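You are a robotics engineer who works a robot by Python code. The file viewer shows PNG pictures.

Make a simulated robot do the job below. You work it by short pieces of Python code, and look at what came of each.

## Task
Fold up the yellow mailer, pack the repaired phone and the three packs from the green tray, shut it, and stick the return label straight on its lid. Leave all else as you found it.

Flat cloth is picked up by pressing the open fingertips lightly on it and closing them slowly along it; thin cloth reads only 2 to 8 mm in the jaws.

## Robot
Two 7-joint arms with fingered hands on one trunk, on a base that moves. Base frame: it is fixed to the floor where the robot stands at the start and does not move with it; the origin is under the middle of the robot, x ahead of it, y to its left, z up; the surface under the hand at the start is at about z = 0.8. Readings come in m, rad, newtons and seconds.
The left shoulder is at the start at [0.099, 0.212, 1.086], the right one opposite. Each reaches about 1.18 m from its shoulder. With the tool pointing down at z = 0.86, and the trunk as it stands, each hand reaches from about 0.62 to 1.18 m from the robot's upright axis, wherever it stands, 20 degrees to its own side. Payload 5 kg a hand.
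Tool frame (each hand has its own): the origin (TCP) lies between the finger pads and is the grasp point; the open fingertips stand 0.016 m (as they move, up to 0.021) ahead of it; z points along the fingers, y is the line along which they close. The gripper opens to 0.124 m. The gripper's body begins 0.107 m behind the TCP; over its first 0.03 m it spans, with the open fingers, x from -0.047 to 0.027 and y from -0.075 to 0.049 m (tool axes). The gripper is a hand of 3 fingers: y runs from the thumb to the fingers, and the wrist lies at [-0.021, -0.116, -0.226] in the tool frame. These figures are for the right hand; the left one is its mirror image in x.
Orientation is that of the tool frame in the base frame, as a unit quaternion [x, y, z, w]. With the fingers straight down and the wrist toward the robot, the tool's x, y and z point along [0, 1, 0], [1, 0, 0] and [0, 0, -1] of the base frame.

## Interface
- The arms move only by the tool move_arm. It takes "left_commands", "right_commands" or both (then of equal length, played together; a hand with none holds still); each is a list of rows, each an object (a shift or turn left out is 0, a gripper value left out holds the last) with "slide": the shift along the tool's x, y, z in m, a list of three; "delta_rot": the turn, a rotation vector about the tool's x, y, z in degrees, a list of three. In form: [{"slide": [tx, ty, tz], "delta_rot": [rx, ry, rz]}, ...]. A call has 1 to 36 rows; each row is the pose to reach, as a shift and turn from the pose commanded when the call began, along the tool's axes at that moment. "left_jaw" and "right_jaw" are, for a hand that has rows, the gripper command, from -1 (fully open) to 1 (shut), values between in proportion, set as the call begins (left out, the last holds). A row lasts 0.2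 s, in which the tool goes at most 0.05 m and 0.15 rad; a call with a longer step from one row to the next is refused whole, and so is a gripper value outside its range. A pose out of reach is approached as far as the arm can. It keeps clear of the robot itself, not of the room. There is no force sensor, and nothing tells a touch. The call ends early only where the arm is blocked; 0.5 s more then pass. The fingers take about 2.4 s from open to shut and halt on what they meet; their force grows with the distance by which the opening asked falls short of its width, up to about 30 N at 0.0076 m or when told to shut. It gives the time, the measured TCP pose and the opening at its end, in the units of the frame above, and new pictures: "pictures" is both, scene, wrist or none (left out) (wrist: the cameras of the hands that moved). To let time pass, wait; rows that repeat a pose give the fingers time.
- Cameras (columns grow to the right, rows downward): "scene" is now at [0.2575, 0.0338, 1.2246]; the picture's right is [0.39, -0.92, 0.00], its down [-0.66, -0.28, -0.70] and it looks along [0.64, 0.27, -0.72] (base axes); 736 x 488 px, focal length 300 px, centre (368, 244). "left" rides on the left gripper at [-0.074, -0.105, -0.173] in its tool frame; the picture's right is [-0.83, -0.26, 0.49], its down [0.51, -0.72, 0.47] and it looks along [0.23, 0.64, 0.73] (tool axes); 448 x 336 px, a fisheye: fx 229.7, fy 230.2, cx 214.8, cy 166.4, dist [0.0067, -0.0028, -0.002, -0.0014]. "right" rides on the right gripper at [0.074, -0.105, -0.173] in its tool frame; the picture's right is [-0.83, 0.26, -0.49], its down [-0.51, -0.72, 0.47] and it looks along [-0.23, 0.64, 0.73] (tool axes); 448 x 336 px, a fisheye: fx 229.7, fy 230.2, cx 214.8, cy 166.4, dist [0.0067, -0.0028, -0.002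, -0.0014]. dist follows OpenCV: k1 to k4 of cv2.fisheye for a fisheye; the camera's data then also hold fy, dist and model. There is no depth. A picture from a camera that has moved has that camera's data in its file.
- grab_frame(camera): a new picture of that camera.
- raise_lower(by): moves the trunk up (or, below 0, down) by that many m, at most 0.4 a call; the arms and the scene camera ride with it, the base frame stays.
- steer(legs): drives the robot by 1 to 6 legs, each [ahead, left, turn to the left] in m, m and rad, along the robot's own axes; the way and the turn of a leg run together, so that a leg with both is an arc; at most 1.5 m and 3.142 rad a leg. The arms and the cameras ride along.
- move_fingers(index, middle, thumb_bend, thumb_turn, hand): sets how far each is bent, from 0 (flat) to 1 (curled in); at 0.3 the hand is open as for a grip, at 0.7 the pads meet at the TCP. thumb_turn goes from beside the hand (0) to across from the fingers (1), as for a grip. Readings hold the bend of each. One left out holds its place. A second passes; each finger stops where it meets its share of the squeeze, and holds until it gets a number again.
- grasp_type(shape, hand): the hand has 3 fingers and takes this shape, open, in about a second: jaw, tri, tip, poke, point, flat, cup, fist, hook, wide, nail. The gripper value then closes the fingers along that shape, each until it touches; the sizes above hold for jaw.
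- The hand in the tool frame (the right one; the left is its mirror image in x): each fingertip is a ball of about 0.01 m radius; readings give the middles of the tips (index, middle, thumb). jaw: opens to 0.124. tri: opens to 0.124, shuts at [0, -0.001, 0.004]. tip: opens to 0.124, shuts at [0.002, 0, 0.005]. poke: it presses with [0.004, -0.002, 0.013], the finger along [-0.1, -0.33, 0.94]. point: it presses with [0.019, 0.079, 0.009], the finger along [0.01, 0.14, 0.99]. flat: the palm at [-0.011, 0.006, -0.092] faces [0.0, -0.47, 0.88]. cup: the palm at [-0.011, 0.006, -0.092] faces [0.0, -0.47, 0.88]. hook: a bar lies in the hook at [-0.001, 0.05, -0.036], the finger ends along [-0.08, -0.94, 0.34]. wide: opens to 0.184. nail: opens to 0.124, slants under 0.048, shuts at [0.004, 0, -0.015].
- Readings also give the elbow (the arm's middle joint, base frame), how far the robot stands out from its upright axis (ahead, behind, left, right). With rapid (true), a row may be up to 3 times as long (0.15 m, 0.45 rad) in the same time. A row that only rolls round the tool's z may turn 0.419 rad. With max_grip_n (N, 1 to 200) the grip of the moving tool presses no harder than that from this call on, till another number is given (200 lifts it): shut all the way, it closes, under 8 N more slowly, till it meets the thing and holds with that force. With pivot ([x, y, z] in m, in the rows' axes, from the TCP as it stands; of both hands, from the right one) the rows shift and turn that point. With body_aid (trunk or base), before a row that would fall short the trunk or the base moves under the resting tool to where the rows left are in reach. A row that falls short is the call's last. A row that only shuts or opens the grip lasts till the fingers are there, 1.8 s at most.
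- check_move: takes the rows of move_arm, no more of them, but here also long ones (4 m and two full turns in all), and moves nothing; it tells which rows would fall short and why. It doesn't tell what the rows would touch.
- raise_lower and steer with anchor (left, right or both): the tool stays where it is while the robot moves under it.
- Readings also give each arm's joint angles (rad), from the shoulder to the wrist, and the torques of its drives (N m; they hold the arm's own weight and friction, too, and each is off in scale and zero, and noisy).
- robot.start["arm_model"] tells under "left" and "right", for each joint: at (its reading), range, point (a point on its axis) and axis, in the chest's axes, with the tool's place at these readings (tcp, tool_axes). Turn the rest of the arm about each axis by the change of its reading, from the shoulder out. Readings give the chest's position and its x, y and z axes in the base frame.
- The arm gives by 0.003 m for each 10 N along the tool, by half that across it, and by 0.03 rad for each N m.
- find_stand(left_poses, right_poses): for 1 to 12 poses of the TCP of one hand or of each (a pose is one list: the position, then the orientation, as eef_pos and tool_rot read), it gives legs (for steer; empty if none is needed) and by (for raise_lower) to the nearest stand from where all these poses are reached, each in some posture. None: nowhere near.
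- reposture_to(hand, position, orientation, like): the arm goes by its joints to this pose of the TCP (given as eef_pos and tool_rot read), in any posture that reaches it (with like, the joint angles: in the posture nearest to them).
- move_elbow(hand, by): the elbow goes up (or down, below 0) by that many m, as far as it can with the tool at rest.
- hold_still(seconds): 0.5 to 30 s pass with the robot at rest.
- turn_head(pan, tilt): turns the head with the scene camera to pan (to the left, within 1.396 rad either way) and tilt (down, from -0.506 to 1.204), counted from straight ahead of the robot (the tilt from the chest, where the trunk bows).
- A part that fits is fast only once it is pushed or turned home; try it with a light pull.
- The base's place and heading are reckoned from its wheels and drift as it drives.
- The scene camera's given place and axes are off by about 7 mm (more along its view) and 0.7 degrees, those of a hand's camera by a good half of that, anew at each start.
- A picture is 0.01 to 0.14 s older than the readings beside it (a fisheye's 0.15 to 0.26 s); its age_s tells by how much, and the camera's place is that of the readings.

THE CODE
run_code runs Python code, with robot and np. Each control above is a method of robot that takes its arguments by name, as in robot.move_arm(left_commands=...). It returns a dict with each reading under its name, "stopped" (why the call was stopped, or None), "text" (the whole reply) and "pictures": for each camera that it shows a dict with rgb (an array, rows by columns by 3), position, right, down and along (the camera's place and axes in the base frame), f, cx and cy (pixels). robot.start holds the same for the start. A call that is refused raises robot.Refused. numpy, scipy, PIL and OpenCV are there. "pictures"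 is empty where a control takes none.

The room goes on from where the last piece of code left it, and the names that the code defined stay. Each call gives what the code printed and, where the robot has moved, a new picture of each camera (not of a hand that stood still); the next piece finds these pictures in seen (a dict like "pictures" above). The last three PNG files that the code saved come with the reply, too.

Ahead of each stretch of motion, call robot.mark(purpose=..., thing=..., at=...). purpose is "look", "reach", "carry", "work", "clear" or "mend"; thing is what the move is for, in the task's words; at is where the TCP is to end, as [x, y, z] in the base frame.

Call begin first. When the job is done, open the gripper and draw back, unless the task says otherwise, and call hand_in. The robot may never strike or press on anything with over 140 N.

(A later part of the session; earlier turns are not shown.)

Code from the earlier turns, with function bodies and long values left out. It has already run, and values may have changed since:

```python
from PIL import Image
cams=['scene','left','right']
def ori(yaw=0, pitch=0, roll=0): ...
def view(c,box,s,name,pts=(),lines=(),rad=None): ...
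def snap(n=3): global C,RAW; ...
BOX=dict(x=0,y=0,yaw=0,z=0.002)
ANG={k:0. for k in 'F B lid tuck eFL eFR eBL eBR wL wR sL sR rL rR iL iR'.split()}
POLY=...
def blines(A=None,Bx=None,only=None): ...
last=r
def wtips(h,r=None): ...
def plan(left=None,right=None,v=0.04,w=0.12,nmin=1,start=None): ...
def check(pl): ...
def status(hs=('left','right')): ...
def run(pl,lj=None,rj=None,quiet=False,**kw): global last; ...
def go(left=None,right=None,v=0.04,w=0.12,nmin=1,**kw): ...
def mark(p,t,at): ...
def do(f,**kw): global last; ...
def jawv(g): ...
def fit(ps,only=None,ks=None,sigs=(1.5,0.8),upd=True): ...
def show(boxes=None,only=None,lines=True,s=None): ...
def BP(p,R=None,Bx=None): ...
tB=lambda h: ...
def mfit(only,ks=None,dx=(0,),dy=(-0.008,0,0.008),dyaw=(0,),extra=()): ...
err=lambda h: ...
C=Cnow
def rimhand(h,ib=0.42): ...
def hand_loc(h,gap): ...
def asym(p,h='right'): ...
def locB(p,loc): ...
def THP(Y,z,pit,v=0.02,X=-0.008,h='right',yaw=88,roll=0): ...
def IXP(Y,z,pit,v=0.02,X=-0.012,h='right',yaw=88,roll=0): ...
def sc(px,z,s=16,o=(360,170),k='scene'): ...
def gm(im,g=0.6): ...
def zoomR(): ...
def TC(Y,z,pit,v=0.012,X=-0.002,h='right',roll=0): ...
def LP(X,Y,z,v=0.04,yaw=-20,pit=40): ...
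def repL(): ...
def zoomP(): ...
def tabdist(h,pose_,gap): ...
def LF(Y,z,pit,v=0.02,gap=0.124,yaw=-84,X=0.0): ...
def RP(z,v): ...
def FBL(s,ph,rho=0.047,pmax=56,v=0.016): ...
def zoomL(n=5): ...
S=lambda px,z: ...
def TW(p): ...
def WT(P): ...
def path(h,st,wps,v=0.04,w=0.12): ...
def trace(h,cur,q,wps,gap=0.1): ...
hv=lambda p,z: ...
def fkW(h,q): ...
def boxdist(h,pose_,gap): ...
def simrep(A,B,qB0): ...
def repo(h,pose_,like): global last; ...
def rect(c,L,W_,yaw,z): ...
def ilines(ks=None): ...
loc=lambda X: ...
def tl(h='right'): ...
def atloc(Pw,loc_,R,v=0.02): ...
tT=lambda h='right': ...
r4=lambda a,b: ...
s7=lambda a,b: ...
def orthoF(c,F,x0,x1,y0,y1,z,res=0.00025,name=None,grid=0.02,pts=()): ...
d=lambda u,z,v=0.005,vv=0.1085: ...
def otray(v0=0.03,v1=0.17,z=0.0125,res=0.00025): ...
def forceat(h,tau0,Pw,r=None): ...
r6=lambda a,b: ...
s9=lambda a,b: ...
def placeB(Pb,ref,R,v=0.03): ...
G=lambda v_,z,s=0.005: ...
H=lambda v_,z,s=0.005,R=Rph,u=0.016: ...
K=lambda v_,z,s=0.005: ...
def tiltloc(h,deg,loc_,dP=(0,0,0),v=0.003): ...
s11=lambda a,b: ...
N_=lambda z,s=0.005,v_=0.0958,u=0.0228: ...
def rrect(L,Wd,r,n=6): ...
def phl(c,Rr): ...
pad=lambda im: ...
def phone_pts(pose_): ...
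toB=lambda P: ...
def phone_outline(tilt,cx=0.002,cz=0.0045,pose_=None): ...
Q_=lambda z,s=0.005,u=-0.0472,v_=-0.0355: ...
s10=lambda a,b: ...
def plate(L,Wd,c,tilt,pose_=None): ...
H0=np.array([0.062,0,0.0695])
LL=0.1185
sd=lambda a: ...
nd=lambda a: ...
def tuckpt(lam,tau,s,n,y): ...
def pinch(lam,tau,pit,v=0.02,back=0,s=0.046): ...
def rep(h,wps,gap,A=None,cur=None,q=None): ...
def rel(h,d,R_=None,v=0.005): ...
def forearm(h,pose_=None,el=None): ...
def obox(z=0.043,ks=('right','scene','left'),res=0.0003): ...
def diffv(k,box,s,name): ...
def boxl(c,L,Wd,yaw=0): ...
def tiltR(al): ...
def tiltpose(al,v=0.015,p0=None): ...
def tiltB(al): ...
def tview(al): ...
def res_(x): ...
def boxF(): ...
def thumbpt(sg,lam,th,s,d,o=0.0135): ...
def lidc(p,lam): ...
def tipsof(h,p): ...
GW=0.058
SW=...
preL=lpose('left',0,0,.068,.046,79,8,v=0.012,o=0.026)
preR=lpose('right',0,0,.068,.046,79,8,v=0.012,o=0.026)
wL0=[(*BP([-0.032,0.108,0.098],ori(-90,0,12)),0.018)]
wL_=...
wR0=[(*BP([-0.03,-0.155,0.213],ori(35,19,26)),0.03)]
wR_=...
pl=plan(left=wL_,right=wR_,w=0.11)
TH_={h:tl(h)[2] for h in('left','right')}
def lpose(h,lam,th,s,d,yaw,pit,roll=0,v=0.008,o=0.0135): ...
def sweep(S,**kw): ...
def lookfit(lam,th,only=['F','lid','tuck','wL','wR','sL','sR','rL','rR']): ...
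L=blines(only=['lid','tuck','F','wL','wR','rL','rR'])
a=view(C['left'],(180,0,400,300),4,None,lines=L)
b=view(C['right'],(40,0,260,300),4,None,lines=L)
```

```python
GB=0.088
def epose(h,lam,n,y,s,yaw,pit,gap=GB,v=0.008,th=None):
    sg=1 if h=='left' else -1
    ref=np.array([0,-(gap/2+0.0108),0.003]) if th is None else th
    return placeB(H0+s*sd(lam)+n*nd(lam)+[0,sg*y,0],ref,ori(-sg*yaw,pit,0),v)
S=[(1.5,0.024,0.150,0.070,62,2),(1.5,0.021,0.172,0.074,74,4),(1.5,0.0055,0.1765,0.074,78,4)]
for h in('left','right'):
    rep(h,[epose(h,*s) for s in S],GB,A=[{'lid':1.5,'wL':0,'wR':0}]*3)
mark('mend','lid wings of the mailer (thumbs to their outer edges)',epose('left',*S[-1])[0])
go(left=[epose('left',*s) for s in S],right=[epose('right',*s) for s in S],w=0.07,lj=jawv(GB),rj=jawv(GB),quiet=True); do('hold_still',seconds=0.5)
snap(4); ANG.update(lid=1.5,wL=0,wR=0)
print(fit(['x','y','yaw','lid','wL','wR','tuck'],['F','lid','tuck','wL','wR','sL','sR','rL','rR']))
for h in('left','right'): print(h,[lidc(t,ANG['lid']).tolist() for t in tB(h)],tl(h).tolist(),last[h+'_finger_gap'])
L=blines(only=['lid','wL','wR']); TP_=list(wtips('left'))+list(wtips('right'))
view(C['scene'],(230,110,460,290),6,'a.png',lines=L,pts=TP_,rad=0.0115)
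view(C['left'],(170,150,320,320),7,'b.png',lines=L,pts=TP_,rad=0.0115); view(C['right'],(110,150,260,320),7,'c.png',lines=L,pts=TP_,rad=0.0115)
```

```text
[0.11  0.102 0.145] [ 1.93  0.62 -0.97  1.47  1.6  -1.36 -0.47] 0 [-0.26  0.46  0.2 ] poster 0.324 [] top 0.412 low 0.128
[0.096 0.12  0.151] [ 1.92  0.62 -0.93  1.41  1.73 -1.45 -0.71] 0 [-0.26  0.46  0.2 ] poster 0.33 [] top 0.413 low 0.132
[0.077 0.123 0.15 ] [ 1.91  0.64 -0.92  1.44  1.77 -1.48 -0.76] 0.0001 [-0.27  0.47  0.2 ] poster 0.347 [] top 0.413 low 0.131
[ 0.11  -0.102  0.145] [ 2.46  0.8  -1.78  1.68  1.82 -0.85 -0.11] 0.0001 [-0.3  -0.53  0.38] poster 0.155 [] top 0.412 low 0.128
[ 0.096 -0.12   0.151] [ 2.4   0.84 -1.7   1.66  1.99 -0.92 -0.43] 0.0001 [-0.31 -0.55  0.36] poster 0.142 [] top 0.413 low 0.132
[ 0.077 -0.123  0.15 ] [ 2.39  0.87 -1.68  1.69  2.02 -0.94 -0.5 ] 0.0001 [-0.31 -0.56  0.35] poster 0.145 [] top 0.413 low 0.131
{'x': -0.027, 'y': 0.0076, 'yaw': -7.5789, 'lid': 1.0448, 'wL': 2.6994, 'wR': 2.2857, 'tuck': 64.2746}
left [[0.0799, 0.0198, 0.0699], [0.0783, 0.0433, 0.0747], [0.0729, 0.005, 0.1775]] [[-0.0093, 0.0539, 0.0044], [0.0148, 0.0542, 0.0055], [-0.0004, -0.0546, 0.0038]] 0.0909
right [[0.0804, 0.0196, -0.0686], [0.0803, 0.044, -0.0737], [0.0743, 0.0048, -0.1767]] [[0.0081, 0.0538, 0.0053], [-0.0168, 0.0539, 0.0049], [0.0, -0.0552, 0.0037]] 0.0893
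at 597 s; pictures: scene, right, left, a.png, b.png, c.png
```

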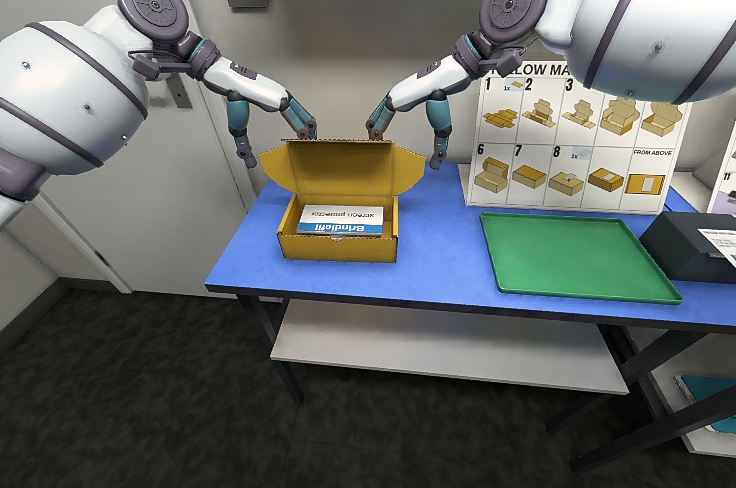

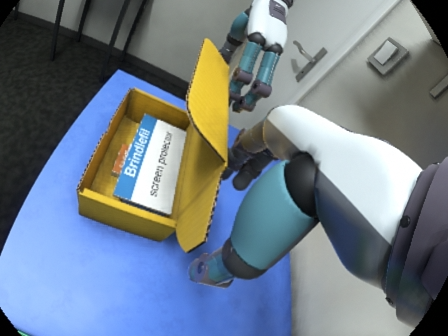

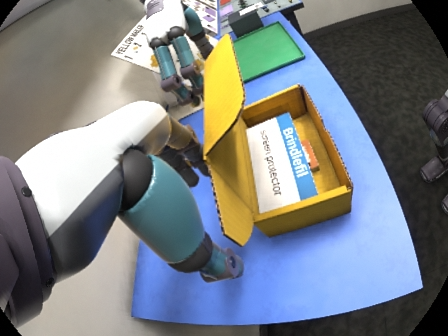

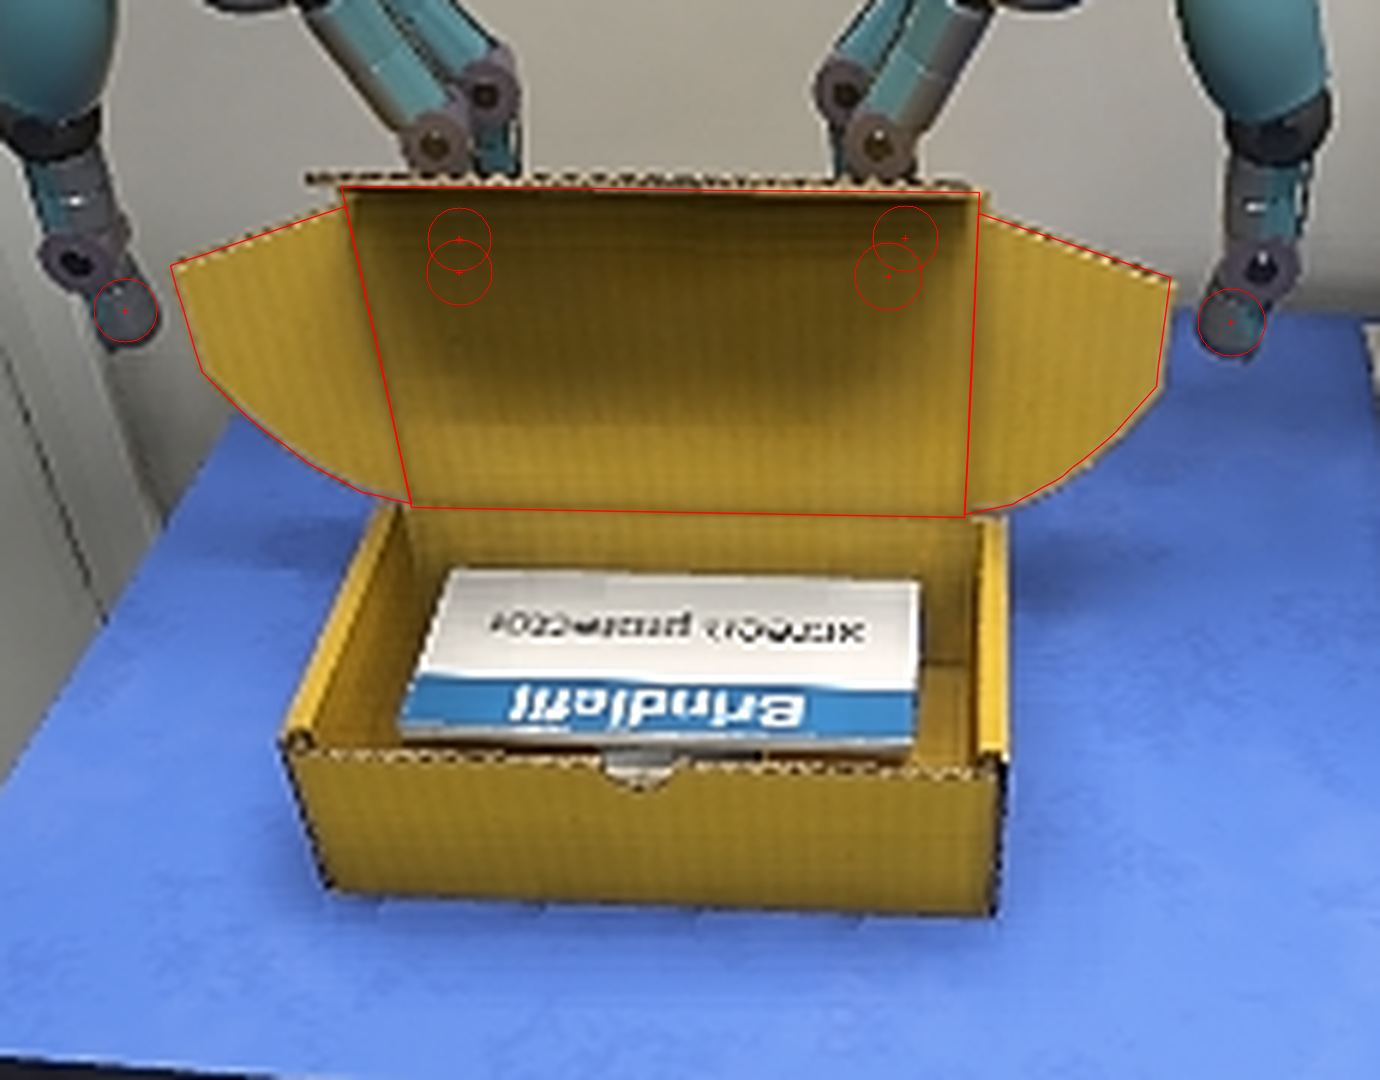

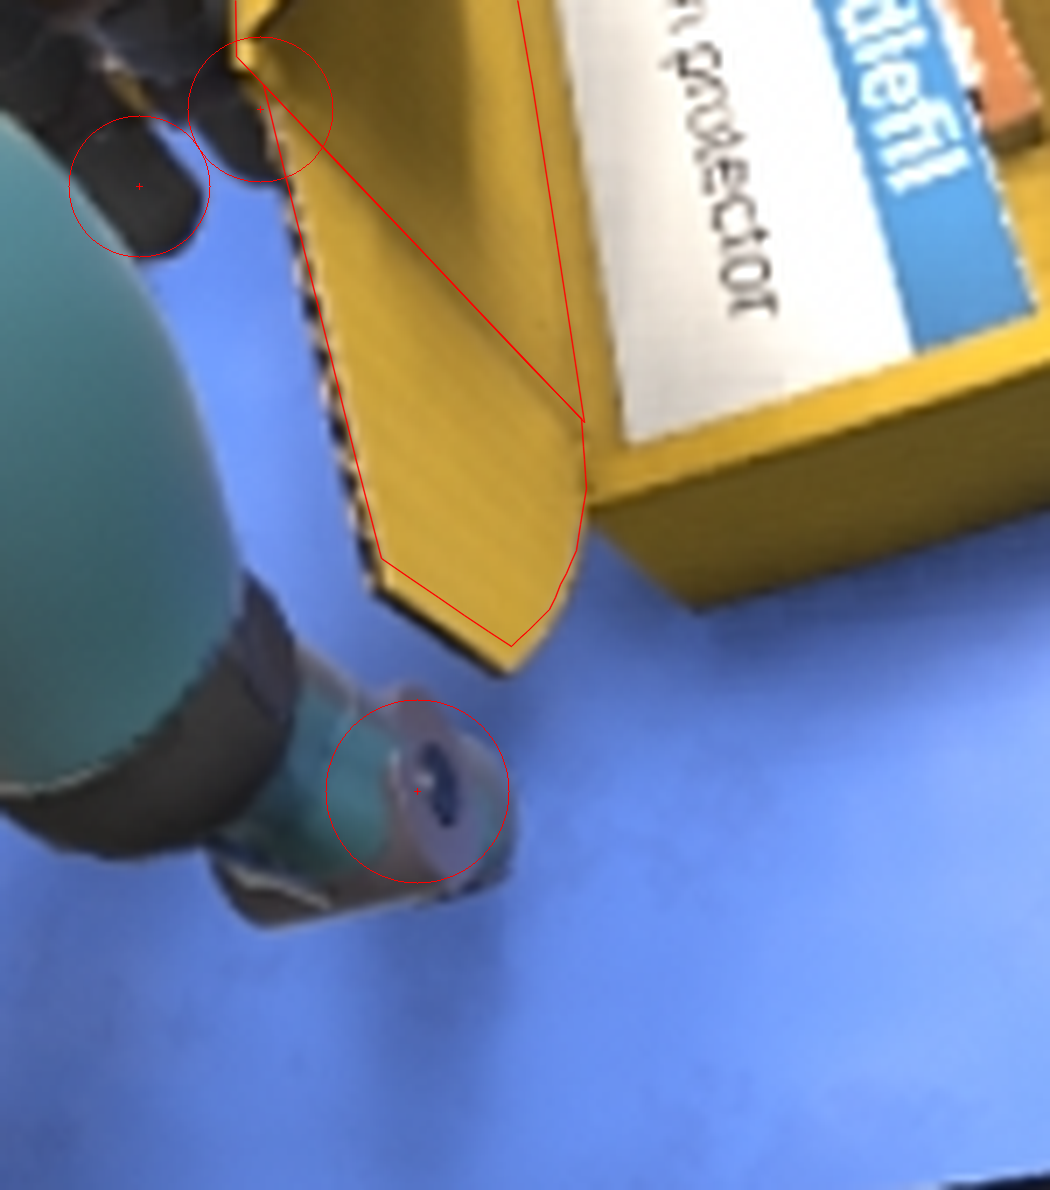

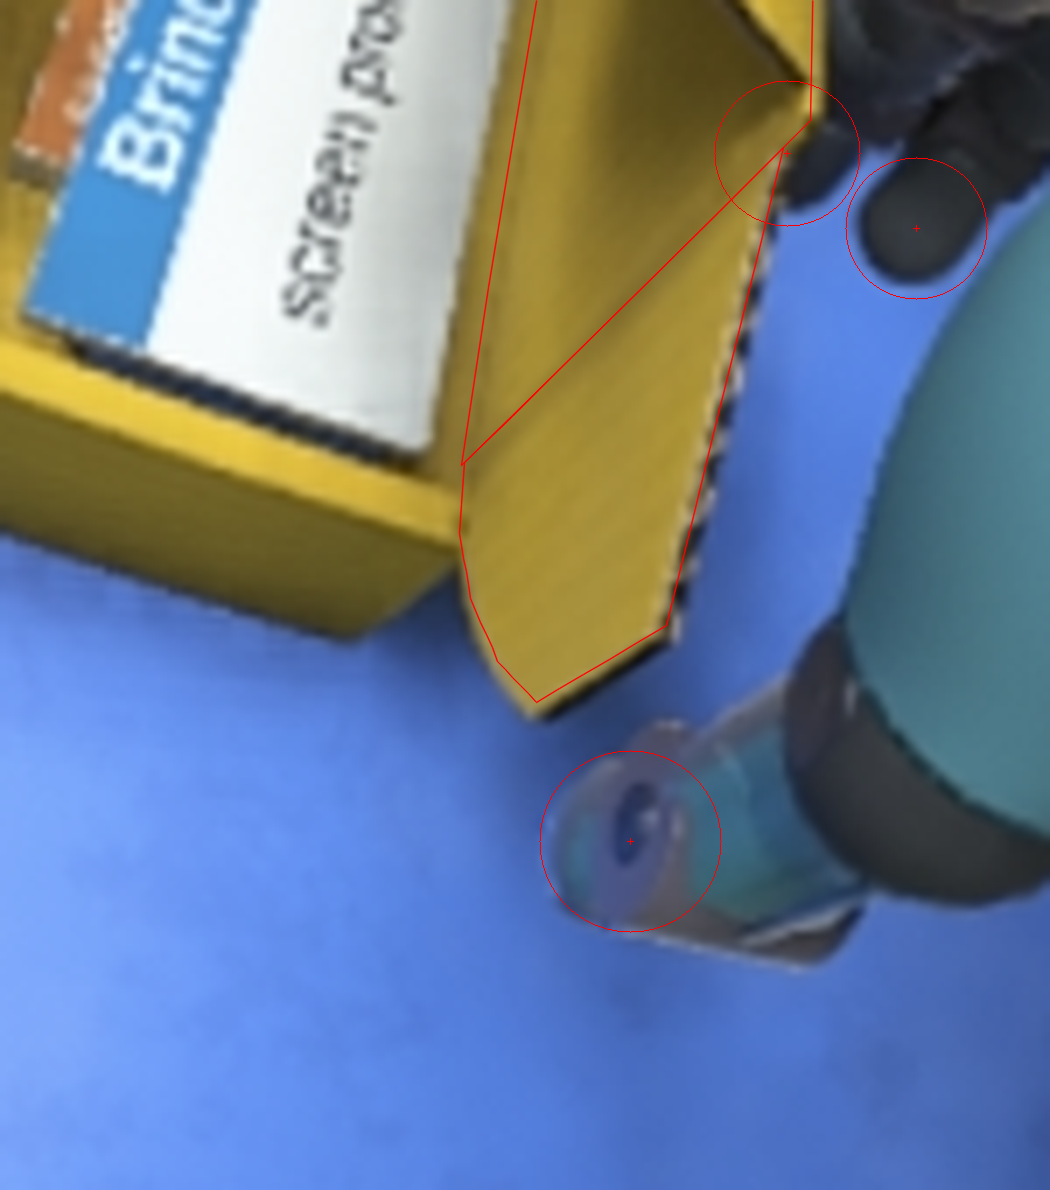

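```python
import inspect
print(SW); print(TH_); print(ANG); print(BOX); print(LL,H0)
status()
lookfit(1,1)
```

```text
[(0, 0, 0.068, 0.046, 79, 8), (7, 6, 0.068, 0.046, 75, 7), (14, 14, 0.068, 0.046, 69, 5), (20, 26, 0.068, 0.045, 61, 2), (22, 42, 0.068, 0.044, 52, 0), (21, 60, 0.069, 0.042, 43, -2), (20, 78, 0.07, 0.04, 36, -3), (21, 96, 0.072, 0.039, 33, -2), (32, 97, 0.077, 0.039, 34, 6), (45, 97, 0.083, 0.038, 36, 15)]
{'left': array([-0.0004, -0.0397,  0.0038]), 'right': array([-0.0007, -0.0408,  0.0042])}
{'F': 90, 'B': 89.5, 'lid': 1.0448, 'tuck': 64.2746, 'eFL': 90, 'eFR': 90, 'eBL': 90, 'eBR': 90, 'wL': 2.6994, 'wR': 2.2857, 'sL': 90, 'sR': 90, 'rL': 82, 'rR': 82, 'iL': 98, 'iR': 98}
{'x': -0.027, 'y': 0.0076, 'yaw': -7.5789, 'z': 0.003, 'roll': 0, 'pitch': 0}
0.1185 [0.062  0.     0.0695]
left tcp [0.0665 0.121  0.1502] err mm [ 0.6  0.3 -0.2] rot err deg [-0.1 -0.   0.4] gap 0.0909 bend [0.41, 0.41, 0.41, 0.99]
   tips [[0.0618, 0.0663, 0.1497], [0.0859, 0.068, 0.1486], [0.0615, 0.1749, 0.1425]] q [ 1.91  0.64 -0.93  1.45  1.78 -1.48 -0.75] tau [34.42, 3.73, 19.05, 7.85, 1.24, 0.84, 0.52] elbow [-0.27  0.47  0.19]
right tcp [ 0.0329 -0.1246  0.1516] err mm [-0.8 -1.   1.2] rot err deg [ 0.2  0.  -0.1] gap 0.0893 bend [0.41, 0.42, 0.42, 0.99]
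   tips [[0.0434, -0.071, 0.1502], [0.0669, -0.0792, 0.1506], [0.0145, -0.1762, 0.1439]] q [ 2.41  0.87 -1.7   1.7   2.03 -0.94 -0.5 ] tau [40.73, -2.58, 19.38, -1.84, 0.75, 1.18, -0.01] elbow [-0.31 -0.56  0.35]
{'x': -0.0274, 'y': 0.0079, 'yaw': -7.3363, 'lid': 0.3923, 'wL': 2.4714, 'wR': 2.3619, 'tuck': 65.4578}
left [[0.0801, 0.0196, 0.0693], [0.0788, 0.0432, 0.0741], [0.073, 0.0054, 0.177]]
right [[0.0806, 0.0189, -0.0692], [0.0808, 0.0432, -0.0744], [0.0744, 0.0036, -0.1772]]
at 597 s; pictures: a.png, b.png, c.png
```

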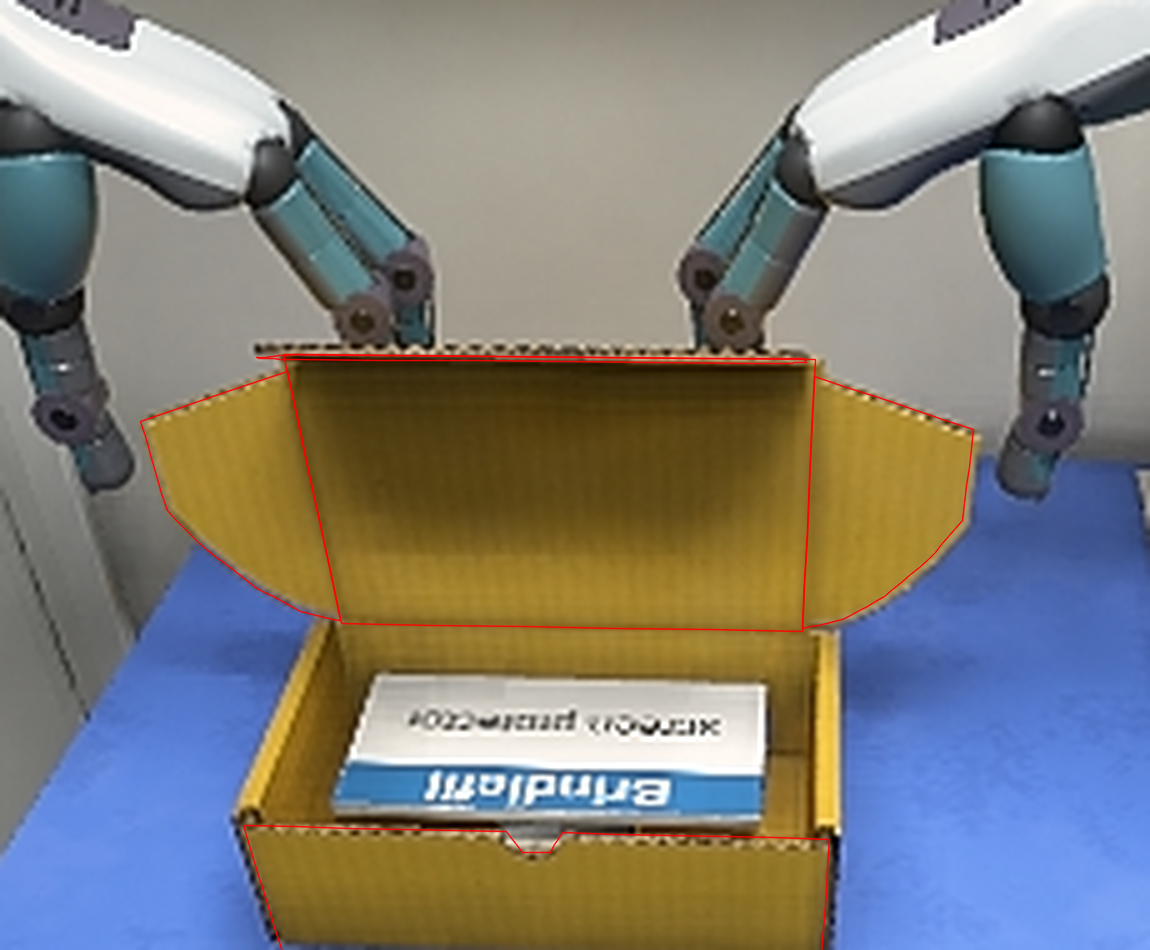

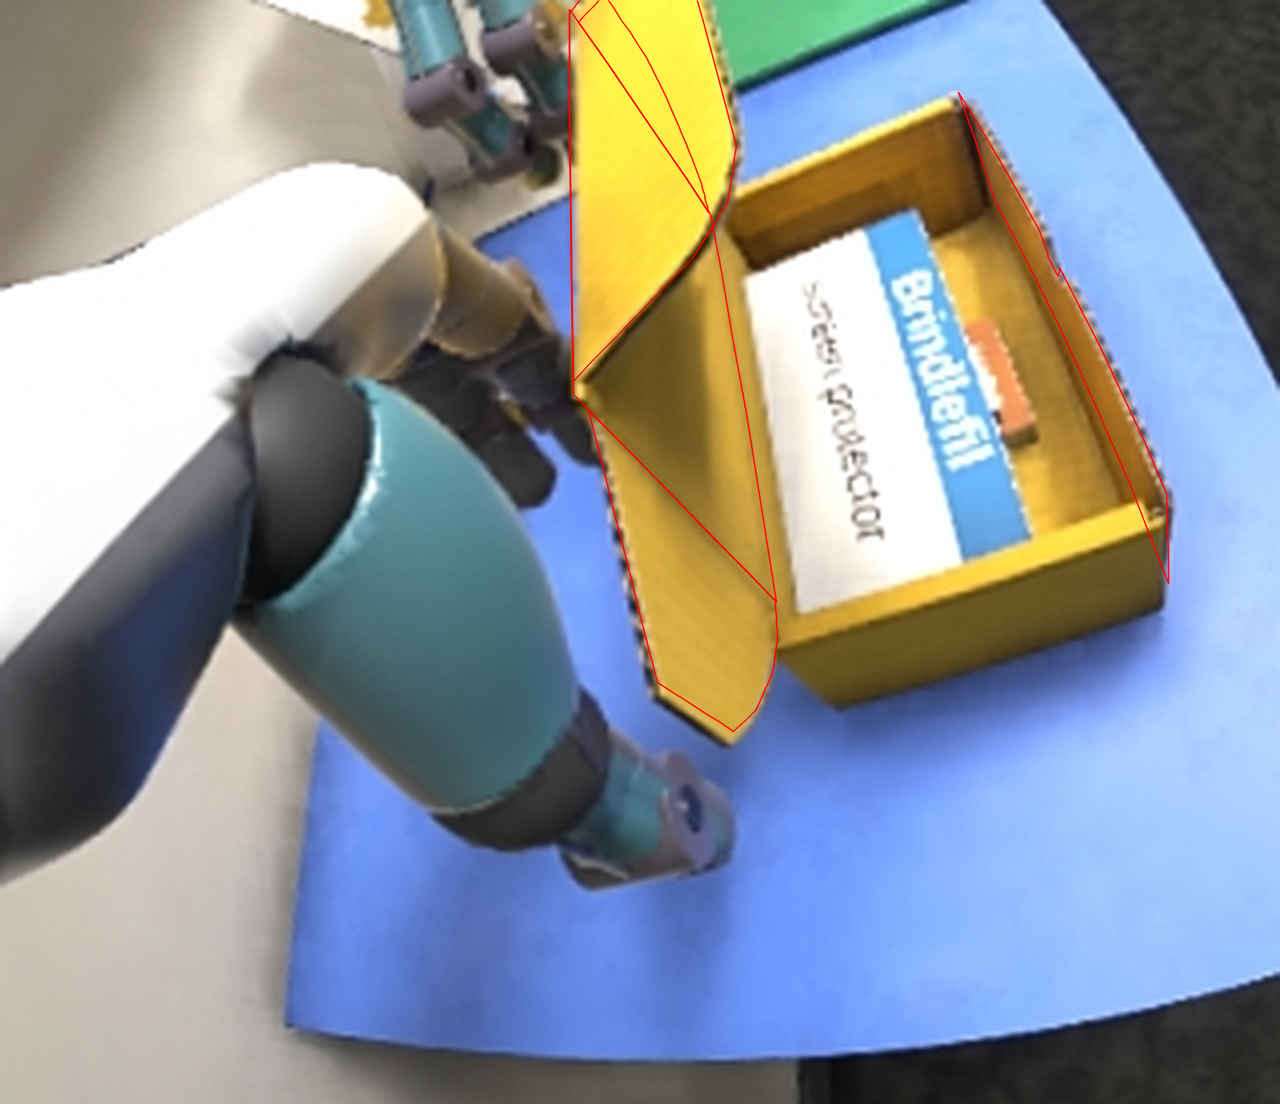

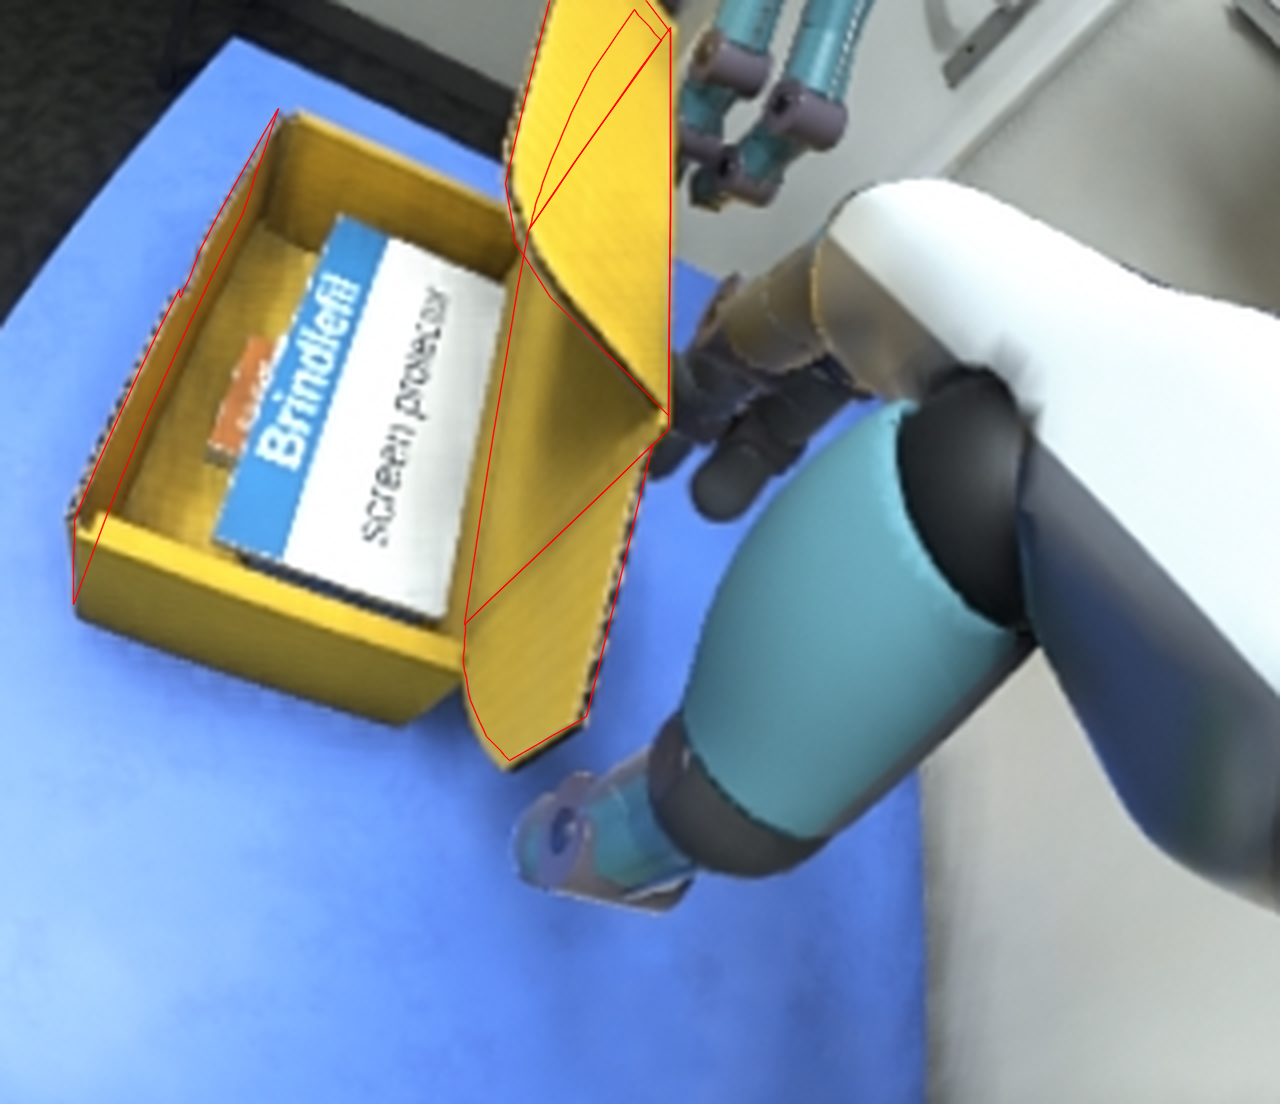

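```python
from scipy.optimize import brentq
def arc(th,pre=0.005,be=10,nf=0.0145,span=0.110):
    t=np.radians(th); b=np.radians(be)
    n=-0.0605*np.sin(t)+0.003*np.cos(t)+0.0105*np.sin(b); y=0.096+0.0605*np.cos(t)+0.003*np.sin(t)+0.0105*np.cos(b)-pre
    yaw=brentq(lambda p:n+span*np.cos(np.radians(p))-0.009*np.sin(np.radians(p))-nf,0,95)
    return n,y,min(yaw,78)
for h in('left','right'):
    W=[];A=[]
    for th in(0,8,16,30,45,60,75):
        n,y,yw=arc(th); W.append(epose(h,1.0,n,y,0.074,yw,4)); A.append(dict(wL=th,wR=th))
        if h=='left': print(th,round(n,4),round(y,4),round(yw,1))
    rep(h,W,GB,A)
```

```text
0 0.0048 0.1618 78
8 -0.0036 0.1617 75.9
16 -0.012 0.1603 71.4
30 -0.0258 0.1552 63.9
45 -0.0388 0.1462 56.4
60 -0.0491 0.1342 50.2
75 -0.0558 0.1199 45.7
[0.077 0.109 0.15 ] [ 1.92  0.63 -0.93  1.46  1.77 -1.47 -0.73] 0.0001 [-0.27  0.47  0.2 ] poster 0.337 ['ix2-lid(out) 4', 'th3-wL(out) -6'] top 0.413 low 0.131
[0.07  0.109 0.15 ] [ 1.91  0.65 -0.93  1.5   1.75 -1.45 -0.68] 0 [-0.27  0.47  0.19] poster 0.339 ['ix2-lid(out) 0', 'ix2-tuck(out) 1', 'th3-wL(out) -6'] top 0.413 low 0.131
[0.066 0.109 0.15 ] [ 1.9   0.68 -0.94  1.55  1.72 -1.4  -0.59] 0 [-0.28  0.48  0.19] poster 0.342 ['ix2-lid(out) 0', 'ix2-tuck(out) 1', 'th3-wL(out) -6'] top 0.412 low 0.131
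[0.059 0.106 0.15 ] [ 1.89  0.72 -0.94  1.63  1.65 -1.34 -0.43] 0 [-0.29  0.5   0.19] poster 0.342 ['ix2-lid(out) 0', 'ix2-tuck(out) 1', 'th3-wL(out) -6'] top 0.412 low 0.131
[0.052 0.101 0.15 ] [ 1.89  0.74 -0.96  1.71  1.57 -1.29 -0.26] 0 [-0.3   0.51  0.19] poster 0.339 ['ix2-lid(out) 0', 'ix2-tuck(out) 0', 'th3-wL(out) -6'] top 0.412 low 0.131
[0.047 0.092 0.149] [ 1.89  0.76 -0.97  1.77  1.48 -1.27 -0.1 ] 0 [-0.3   0.51  0.2 ] poster 0.334 ['ix2-lid(out) -0', 'ix2-tuck(out) 0', 'th3-wL(out) -6'] top 0.412 low 0.130
[0.043 0.081 0.149] [ 1.89  0.75 -0.99  1.82  1.41 -1.26  0.03] 0 [-0.3   0.51  0.2 ] poster 0.326 ['ix2-lid(out) -0', 'ix2-tuck(out) 0', 'th3-wL(out) -6'] top 0.412 low 0.130
[ 0.077 -0.109  0.15 ] [ 2.41  0.84 -1.7   1.69  2.02 -0.93 -0.48] 0.0001 [-0.31 -0.55  0.36] poster 0.154 ['ix2-lid(out) 4', 'th3-wR(out) -6'] top 0.413 low 0.131
[ 0.07  -0.109  0.15 ] [ 2.43  0.85 -1.72  1.72  1.99 -0.9  -0.42] 0 [-0.31 -0.55  0.36] poster 0.164 ['ix2-lid(out) 0', 'ix2-tuck(out) 1', 'th3-wR(out) -6'] top 0.413 low 0.131
[ 0.066 -0.109  0.15 ] [ 2.45  0.87 -1.75  1.77  1.92 -0.86 -0.29] 0.0001 [-0.32 -0.56  0.37] poster 0.17 ['ix2-lid(out) 0', 'ix2-tuck(out) 1', 'th3-wR(out) -6'] top 0.412 low 0.131
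[ 0.059 -0.106  0.15 ] [ 2.5   0.88 -1.8   1.84  1.8  -0.81 -0.06] 0.0001 [-0.32 -0.56  0.38] poster 0.176 ['ix2-lid(out) 0', 'ix2-tuck(out) 1', 'th3-wR(out) -6'] top 0.412 low 0.131
[ 0.052 -0.101  0.15 ] [ 2.55  0.87 -1.85  1.9   1.65 -0.78  0.2 ] 0.0001 [-0.33 -0.56  0.39] poster 0.19 ['ix2-lid(out) 0', 'ix2-tuck(out) 0', 'th3-wR(out) -6'] top 0.412 low 0.131
[ 0.047 -0.092  0.149] [ 2.58  0.86 -1.89  1.94  1.52 -0.79  0.42] 0.0001 [-0.33 -0.56  0.41] poster 0.204 ['ix2-lid(out) -0', 'ix2-tuck(out) 0', 'th3-wR(out) -6'] top 0.412 low 0.130
[ 0.043 -0.081  0.149] [ 2.6   0.83 -1.9   1.96  1.43 -0.81  0.59] 0.0001 [-0.32 -0.55  0.41] poster 0.218 ['ix2-lid(out) -0', 'ix2-tuck(out) 0', 'th3-wR(out) -6'] top 0.412 low 0.130
at 597 s; pictures: none, as the robot has not moved
```

```python
def ew(h,th,pre=0.005,lam=1.0,s=0.074,pit=4,v=0.004,**k):
    n,y,yw=arc(th,pre,**k); return epose(h,lam,n,y,s,yw,pit,v=v)
mark('work','mailer wings',ew('right',20)[0])
L={h:[ew(h,0,0.001,v=0.006),ew(h,3,0.004,v=0.003),ew(h,10,0.005),ew(h,20,0.005)] for h in('left','right')}
go(left=L['left'],right=L['right'],w=0.07)
lookfit(1,15)
```

```text
left tcp [0.05   0.1053 0.1496] err mm [ 0.1 -1.9 -0.4] rot err deg [-0.2  0.   0.1] gap 0.0859 bend [0.41, 0.41, 0.44, 0.99]
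   tips [[0.0535, 0.0505, 0.1492], [0.0771, 0.0558, 0.1481], [0.0378, 0.1557, 0.1428]] q [ 1.89  0.69 -0.93  1.58  1.7  -1.39 -0.54] tau [32.92, 3.02, 19.42, 6.99, 1.34, 1.15, 0.39] elbow [-0.28  0.49  0.19]
right tcp [ 0.0227 -0.107   0.1518] err mm [0.5 0.6 1.8] rot err deg [-0.2  0.3  0.1] gap 0.0889 bend [0.41, 0.42, 0.42, 0.99]
   tips [[0.0408, -0.0555, 0.15], [0.0629, -0.0671, 0.1503], [-0.0019, -0.1535, 0.1442]] q [ 2.45  0.87 -1.74  1.78  1.88 -0.86 -0.23] tau [38.64, -3.46, 18.94, -3.45, 0.6, 1.3, -0.02] elbow [-0.32 -0.56  0.37]
{'x': -0.0463, 'y': 0.0024, 'yaw': -10.3555, 'lid': 2.4981, 'wL': 6.5116, 'wR': 69.8117, 'tuck': 63.3815}
left [[0.0784, 0.031, 0.0653], [0.0764, 0.0532, 0.0747], [0.0735, -0.0036, 0.1659]]
right [[0.0789, 0.0376, -0.0413], [0.0782, 0.0614, -0.0488], [0.0742, 0.0129, -0.1453]]
at 599 s; pictures: scene, right, left, a.png, b.png, c.png
```

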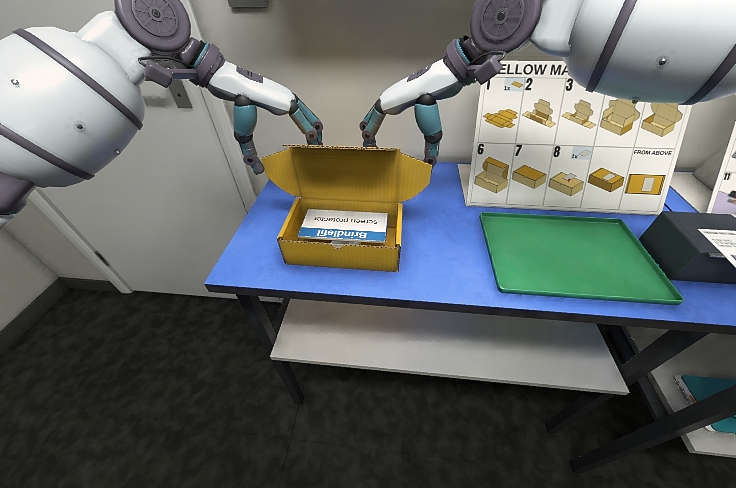

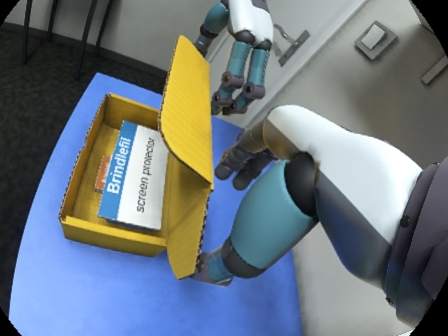

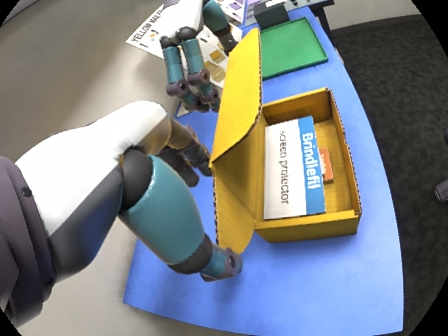

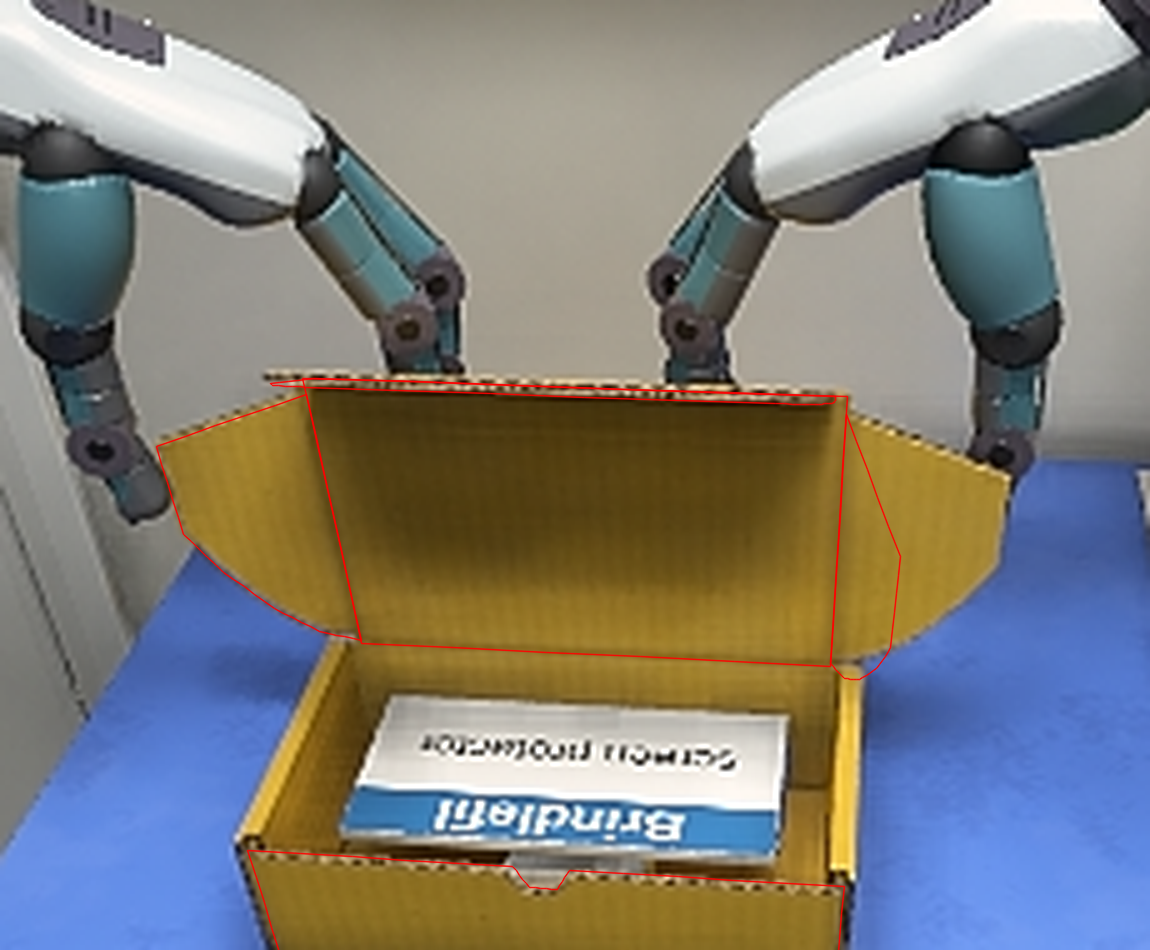

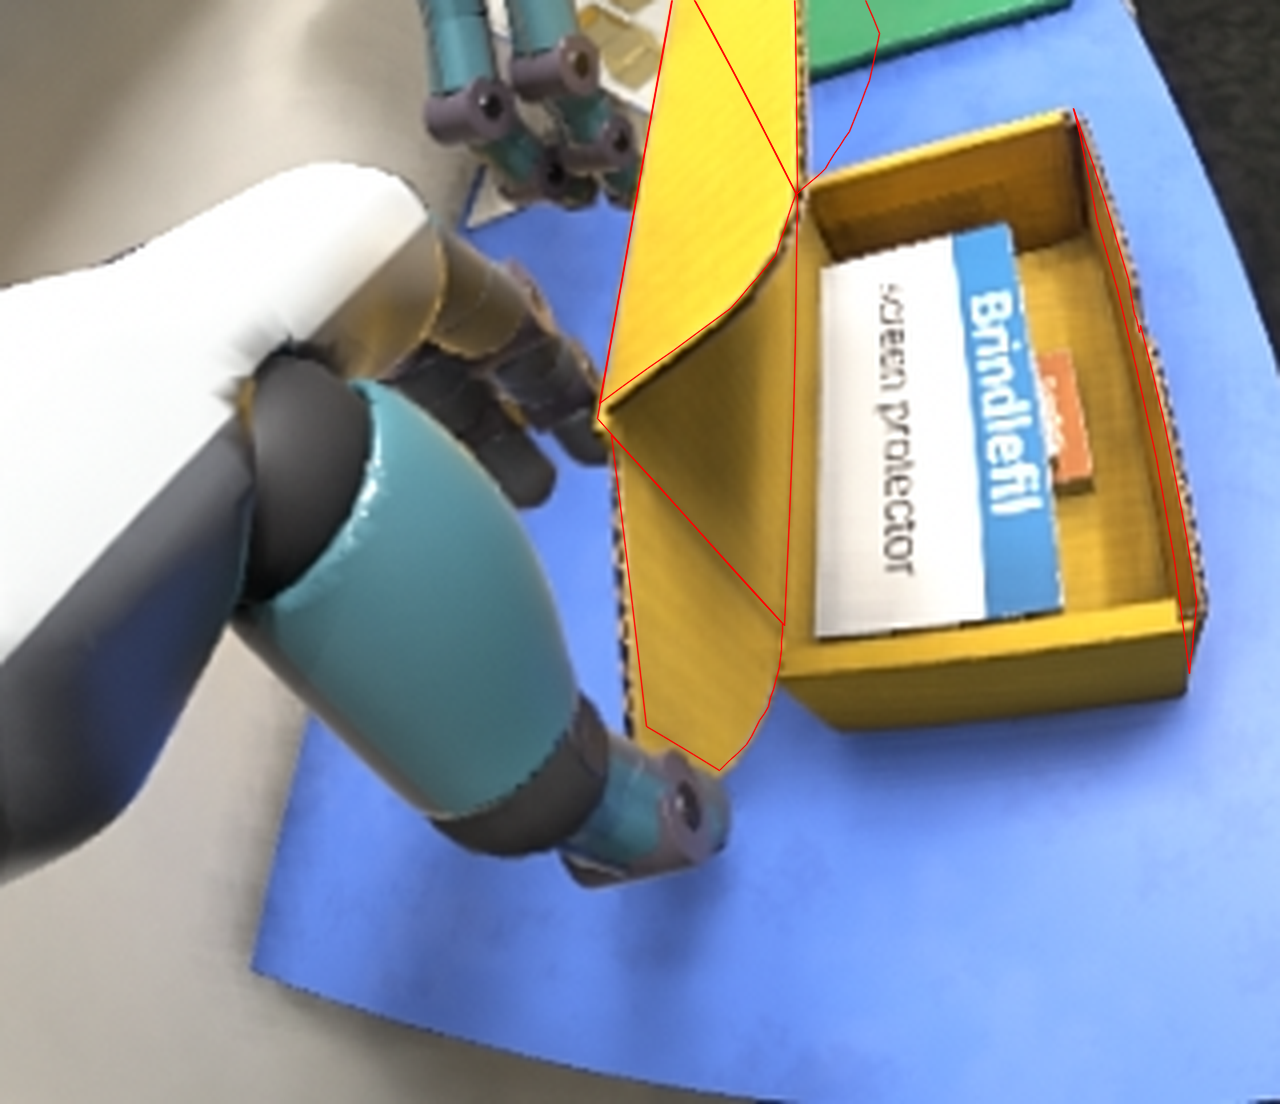

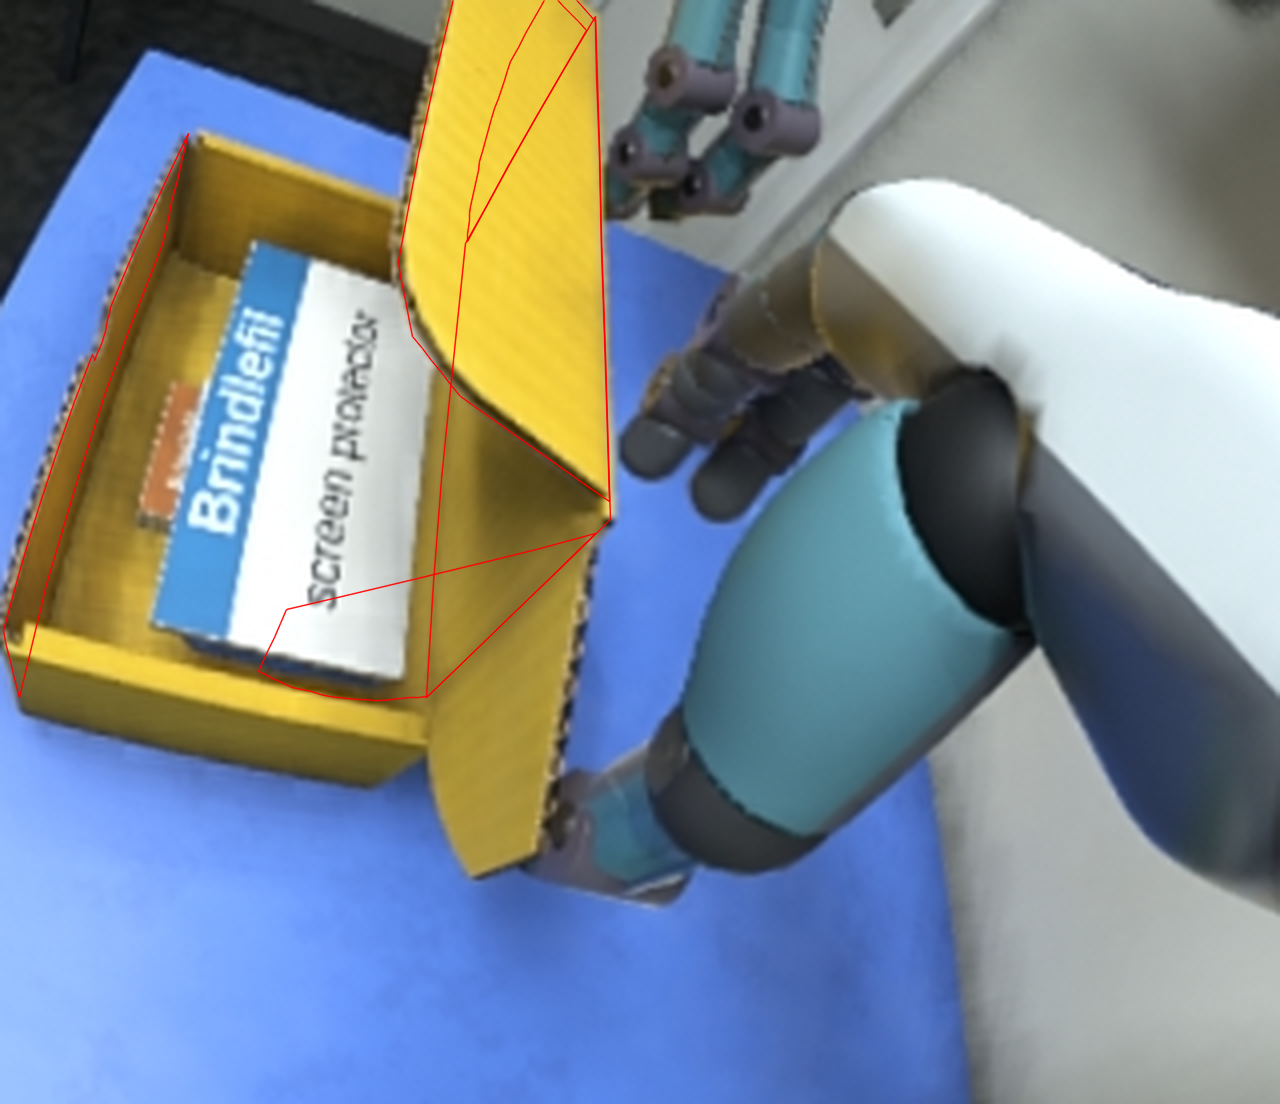

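```python
ANG.update(wL=1,wR=3,lid=2)
print(fit(['x','y','yaw','lid','tuck'],['F','lid','tuck','sL','sR','rL','rR']))
print(fit(['wL','wR'],['wL','wR'],None,sigs=(1.5,0.8)))
for k in cams:
    print(k,fit(['x','y','yaw','lid','wL','wR'],['F','lid','tuck','wL','wR','sL','sR','rL','rR'],[k],upd=False))
print(np.array(POLY['wL']).round(4).tolist()); print(np.array(POLY['tuck']).round(4).tolist())
for h in('left','right'):
    print([j['range'] for j in robot.start['arm_model'][h]['joints']] if 'joints' in robot.start['arm_model'][h] else robot.start['arm_model'][h])
show(boxes={'scene':(230,110,460,300),'left':(120,20,400,300),'right':(40,20,320,300)},only=['lid','tuck','F','wL','wR'])
```

```text
{'x': -0.0462, 'y': 0.002, 'yaw': -10.0621, 'lid': 2.5254, 'tuck': 63.4485}
{'wL': 3.2942, 'wR': 4.1131}
scene {'x': -0.047, 'y': 0.003, 'yaw': -10.1018, 'lid': 2.3008, 'wL': 2.7908, 'wR': 5.4249}
left {'x': -0.0471, 'y': 0.0068, 'yaw': -11.431, 'lid': 2.1301, 'wL': 6.2718, 'wR': 5.961}
right {'x': -0.0464, 'y': 0.0008, 'yaw': -10.0152, 'lid': 2.2987, 'wL': 4.2373, 'wR': 5.425}
[[0.13, 0.096], [0.135, 0.112], [0.147, 0.128], [0.165, 0.144], [0.183, 0.155], [0.221, 0.155], [0.24, 0.096]]
[[0.2465, -0.092], [0.289, -0.092], [0.301, -0.087], [0.3065, -0.074], [0.3065, 0.074], [0.301, 0.087], [0.289, 0.092], [0.2465, 0.092]]
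{'at': [1.55317, 1.2439, -0.16633, 2.29074, 1.40866, -1.8675, 0.76847], 'range': [[-1.15192, 2.96706], [-0.40143, 2.56563], [-2.56563, 2.56563], [0.03491, 2.51327], [-2.86234, 2.86234], [-2.00713, 2.00713], [-3.00197, 3.00197]], 'point': [[0.02, 0.1279, 0.0], [0.02, 0.2117, 0.0], [0.0661, 0.3477, -0.0008], [0.1798, 0.6629, 0.0326], [0.1812, 0.5933, 0.1607], [0.157, 0.3938, 0.3838], [0.2096, 0.3938, 0.3679]], 'axis': [[0.0, -1.0, 0.0], [0.0176, 0.0, 0.9998], [-0.321, -0.9471, 0.0057], [0.9309, -0.3166, -0.182], [0.0807, 0.6645, -0.743], [-0.2013, -0.7192, -0.6651], [-0.9572, 0.0001, 0.2896]], 'slides': [False, False, False, False, False, False, False], 'tcp': [0.3835, 0.3724, 0.2701], 'tool_axes': [[0.0, 1.0, -0.0003], [0.8073, 0.0002, 0.5901], [0.5901, -0.0003, -0.8073]]}
{'at': [2.08183, 0.57805, -0.89972, 2.10277, 1.0842, -2.00992, 1.1966], 'range': [[-1.15192, 2.96706], [-0.40143, 2.56563], [-2.56563, 2.56563], [0.03491, 2.51327], [-2.86234, 2.86234], [-2.00713, 2.00713], [-3.00197, 3.00197]], 'point': [[0.02, -0.128, 0.0], [0.02, -0.2117, 0.0], [0.1248, -0.2901, 0.0588], [0.372, -0.4496, 0.223], [0.3519, -0.3355, 0.3115], [0.2585, -0.0825, 0.4436], [0.3111, -0.0825, 0.4277]], 'axis': [[0.0, -1.0, 0.0], [0.4891, 0.0, -0.8722], [0.7305, -0.5464, 0.4097], [-0.6794, -0.5208, 0.5169], [-0.311, 0.8424, 0.44], [0.2697, -0.3656, 0.8908], [0.9571, 0.0, -0.2898]], 'slides': [False, False, False, False, False, False, False], 'tcp': [0.485, -0.0612, 0.3299], 'tool_axes': [[0.0001, 1.0, 0.0001], [0.8074, -0.0001, 0.59], [0.59, 0.0, -0.8074]]}
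at 599 s; pictures: a.png, b.png, c.png
```

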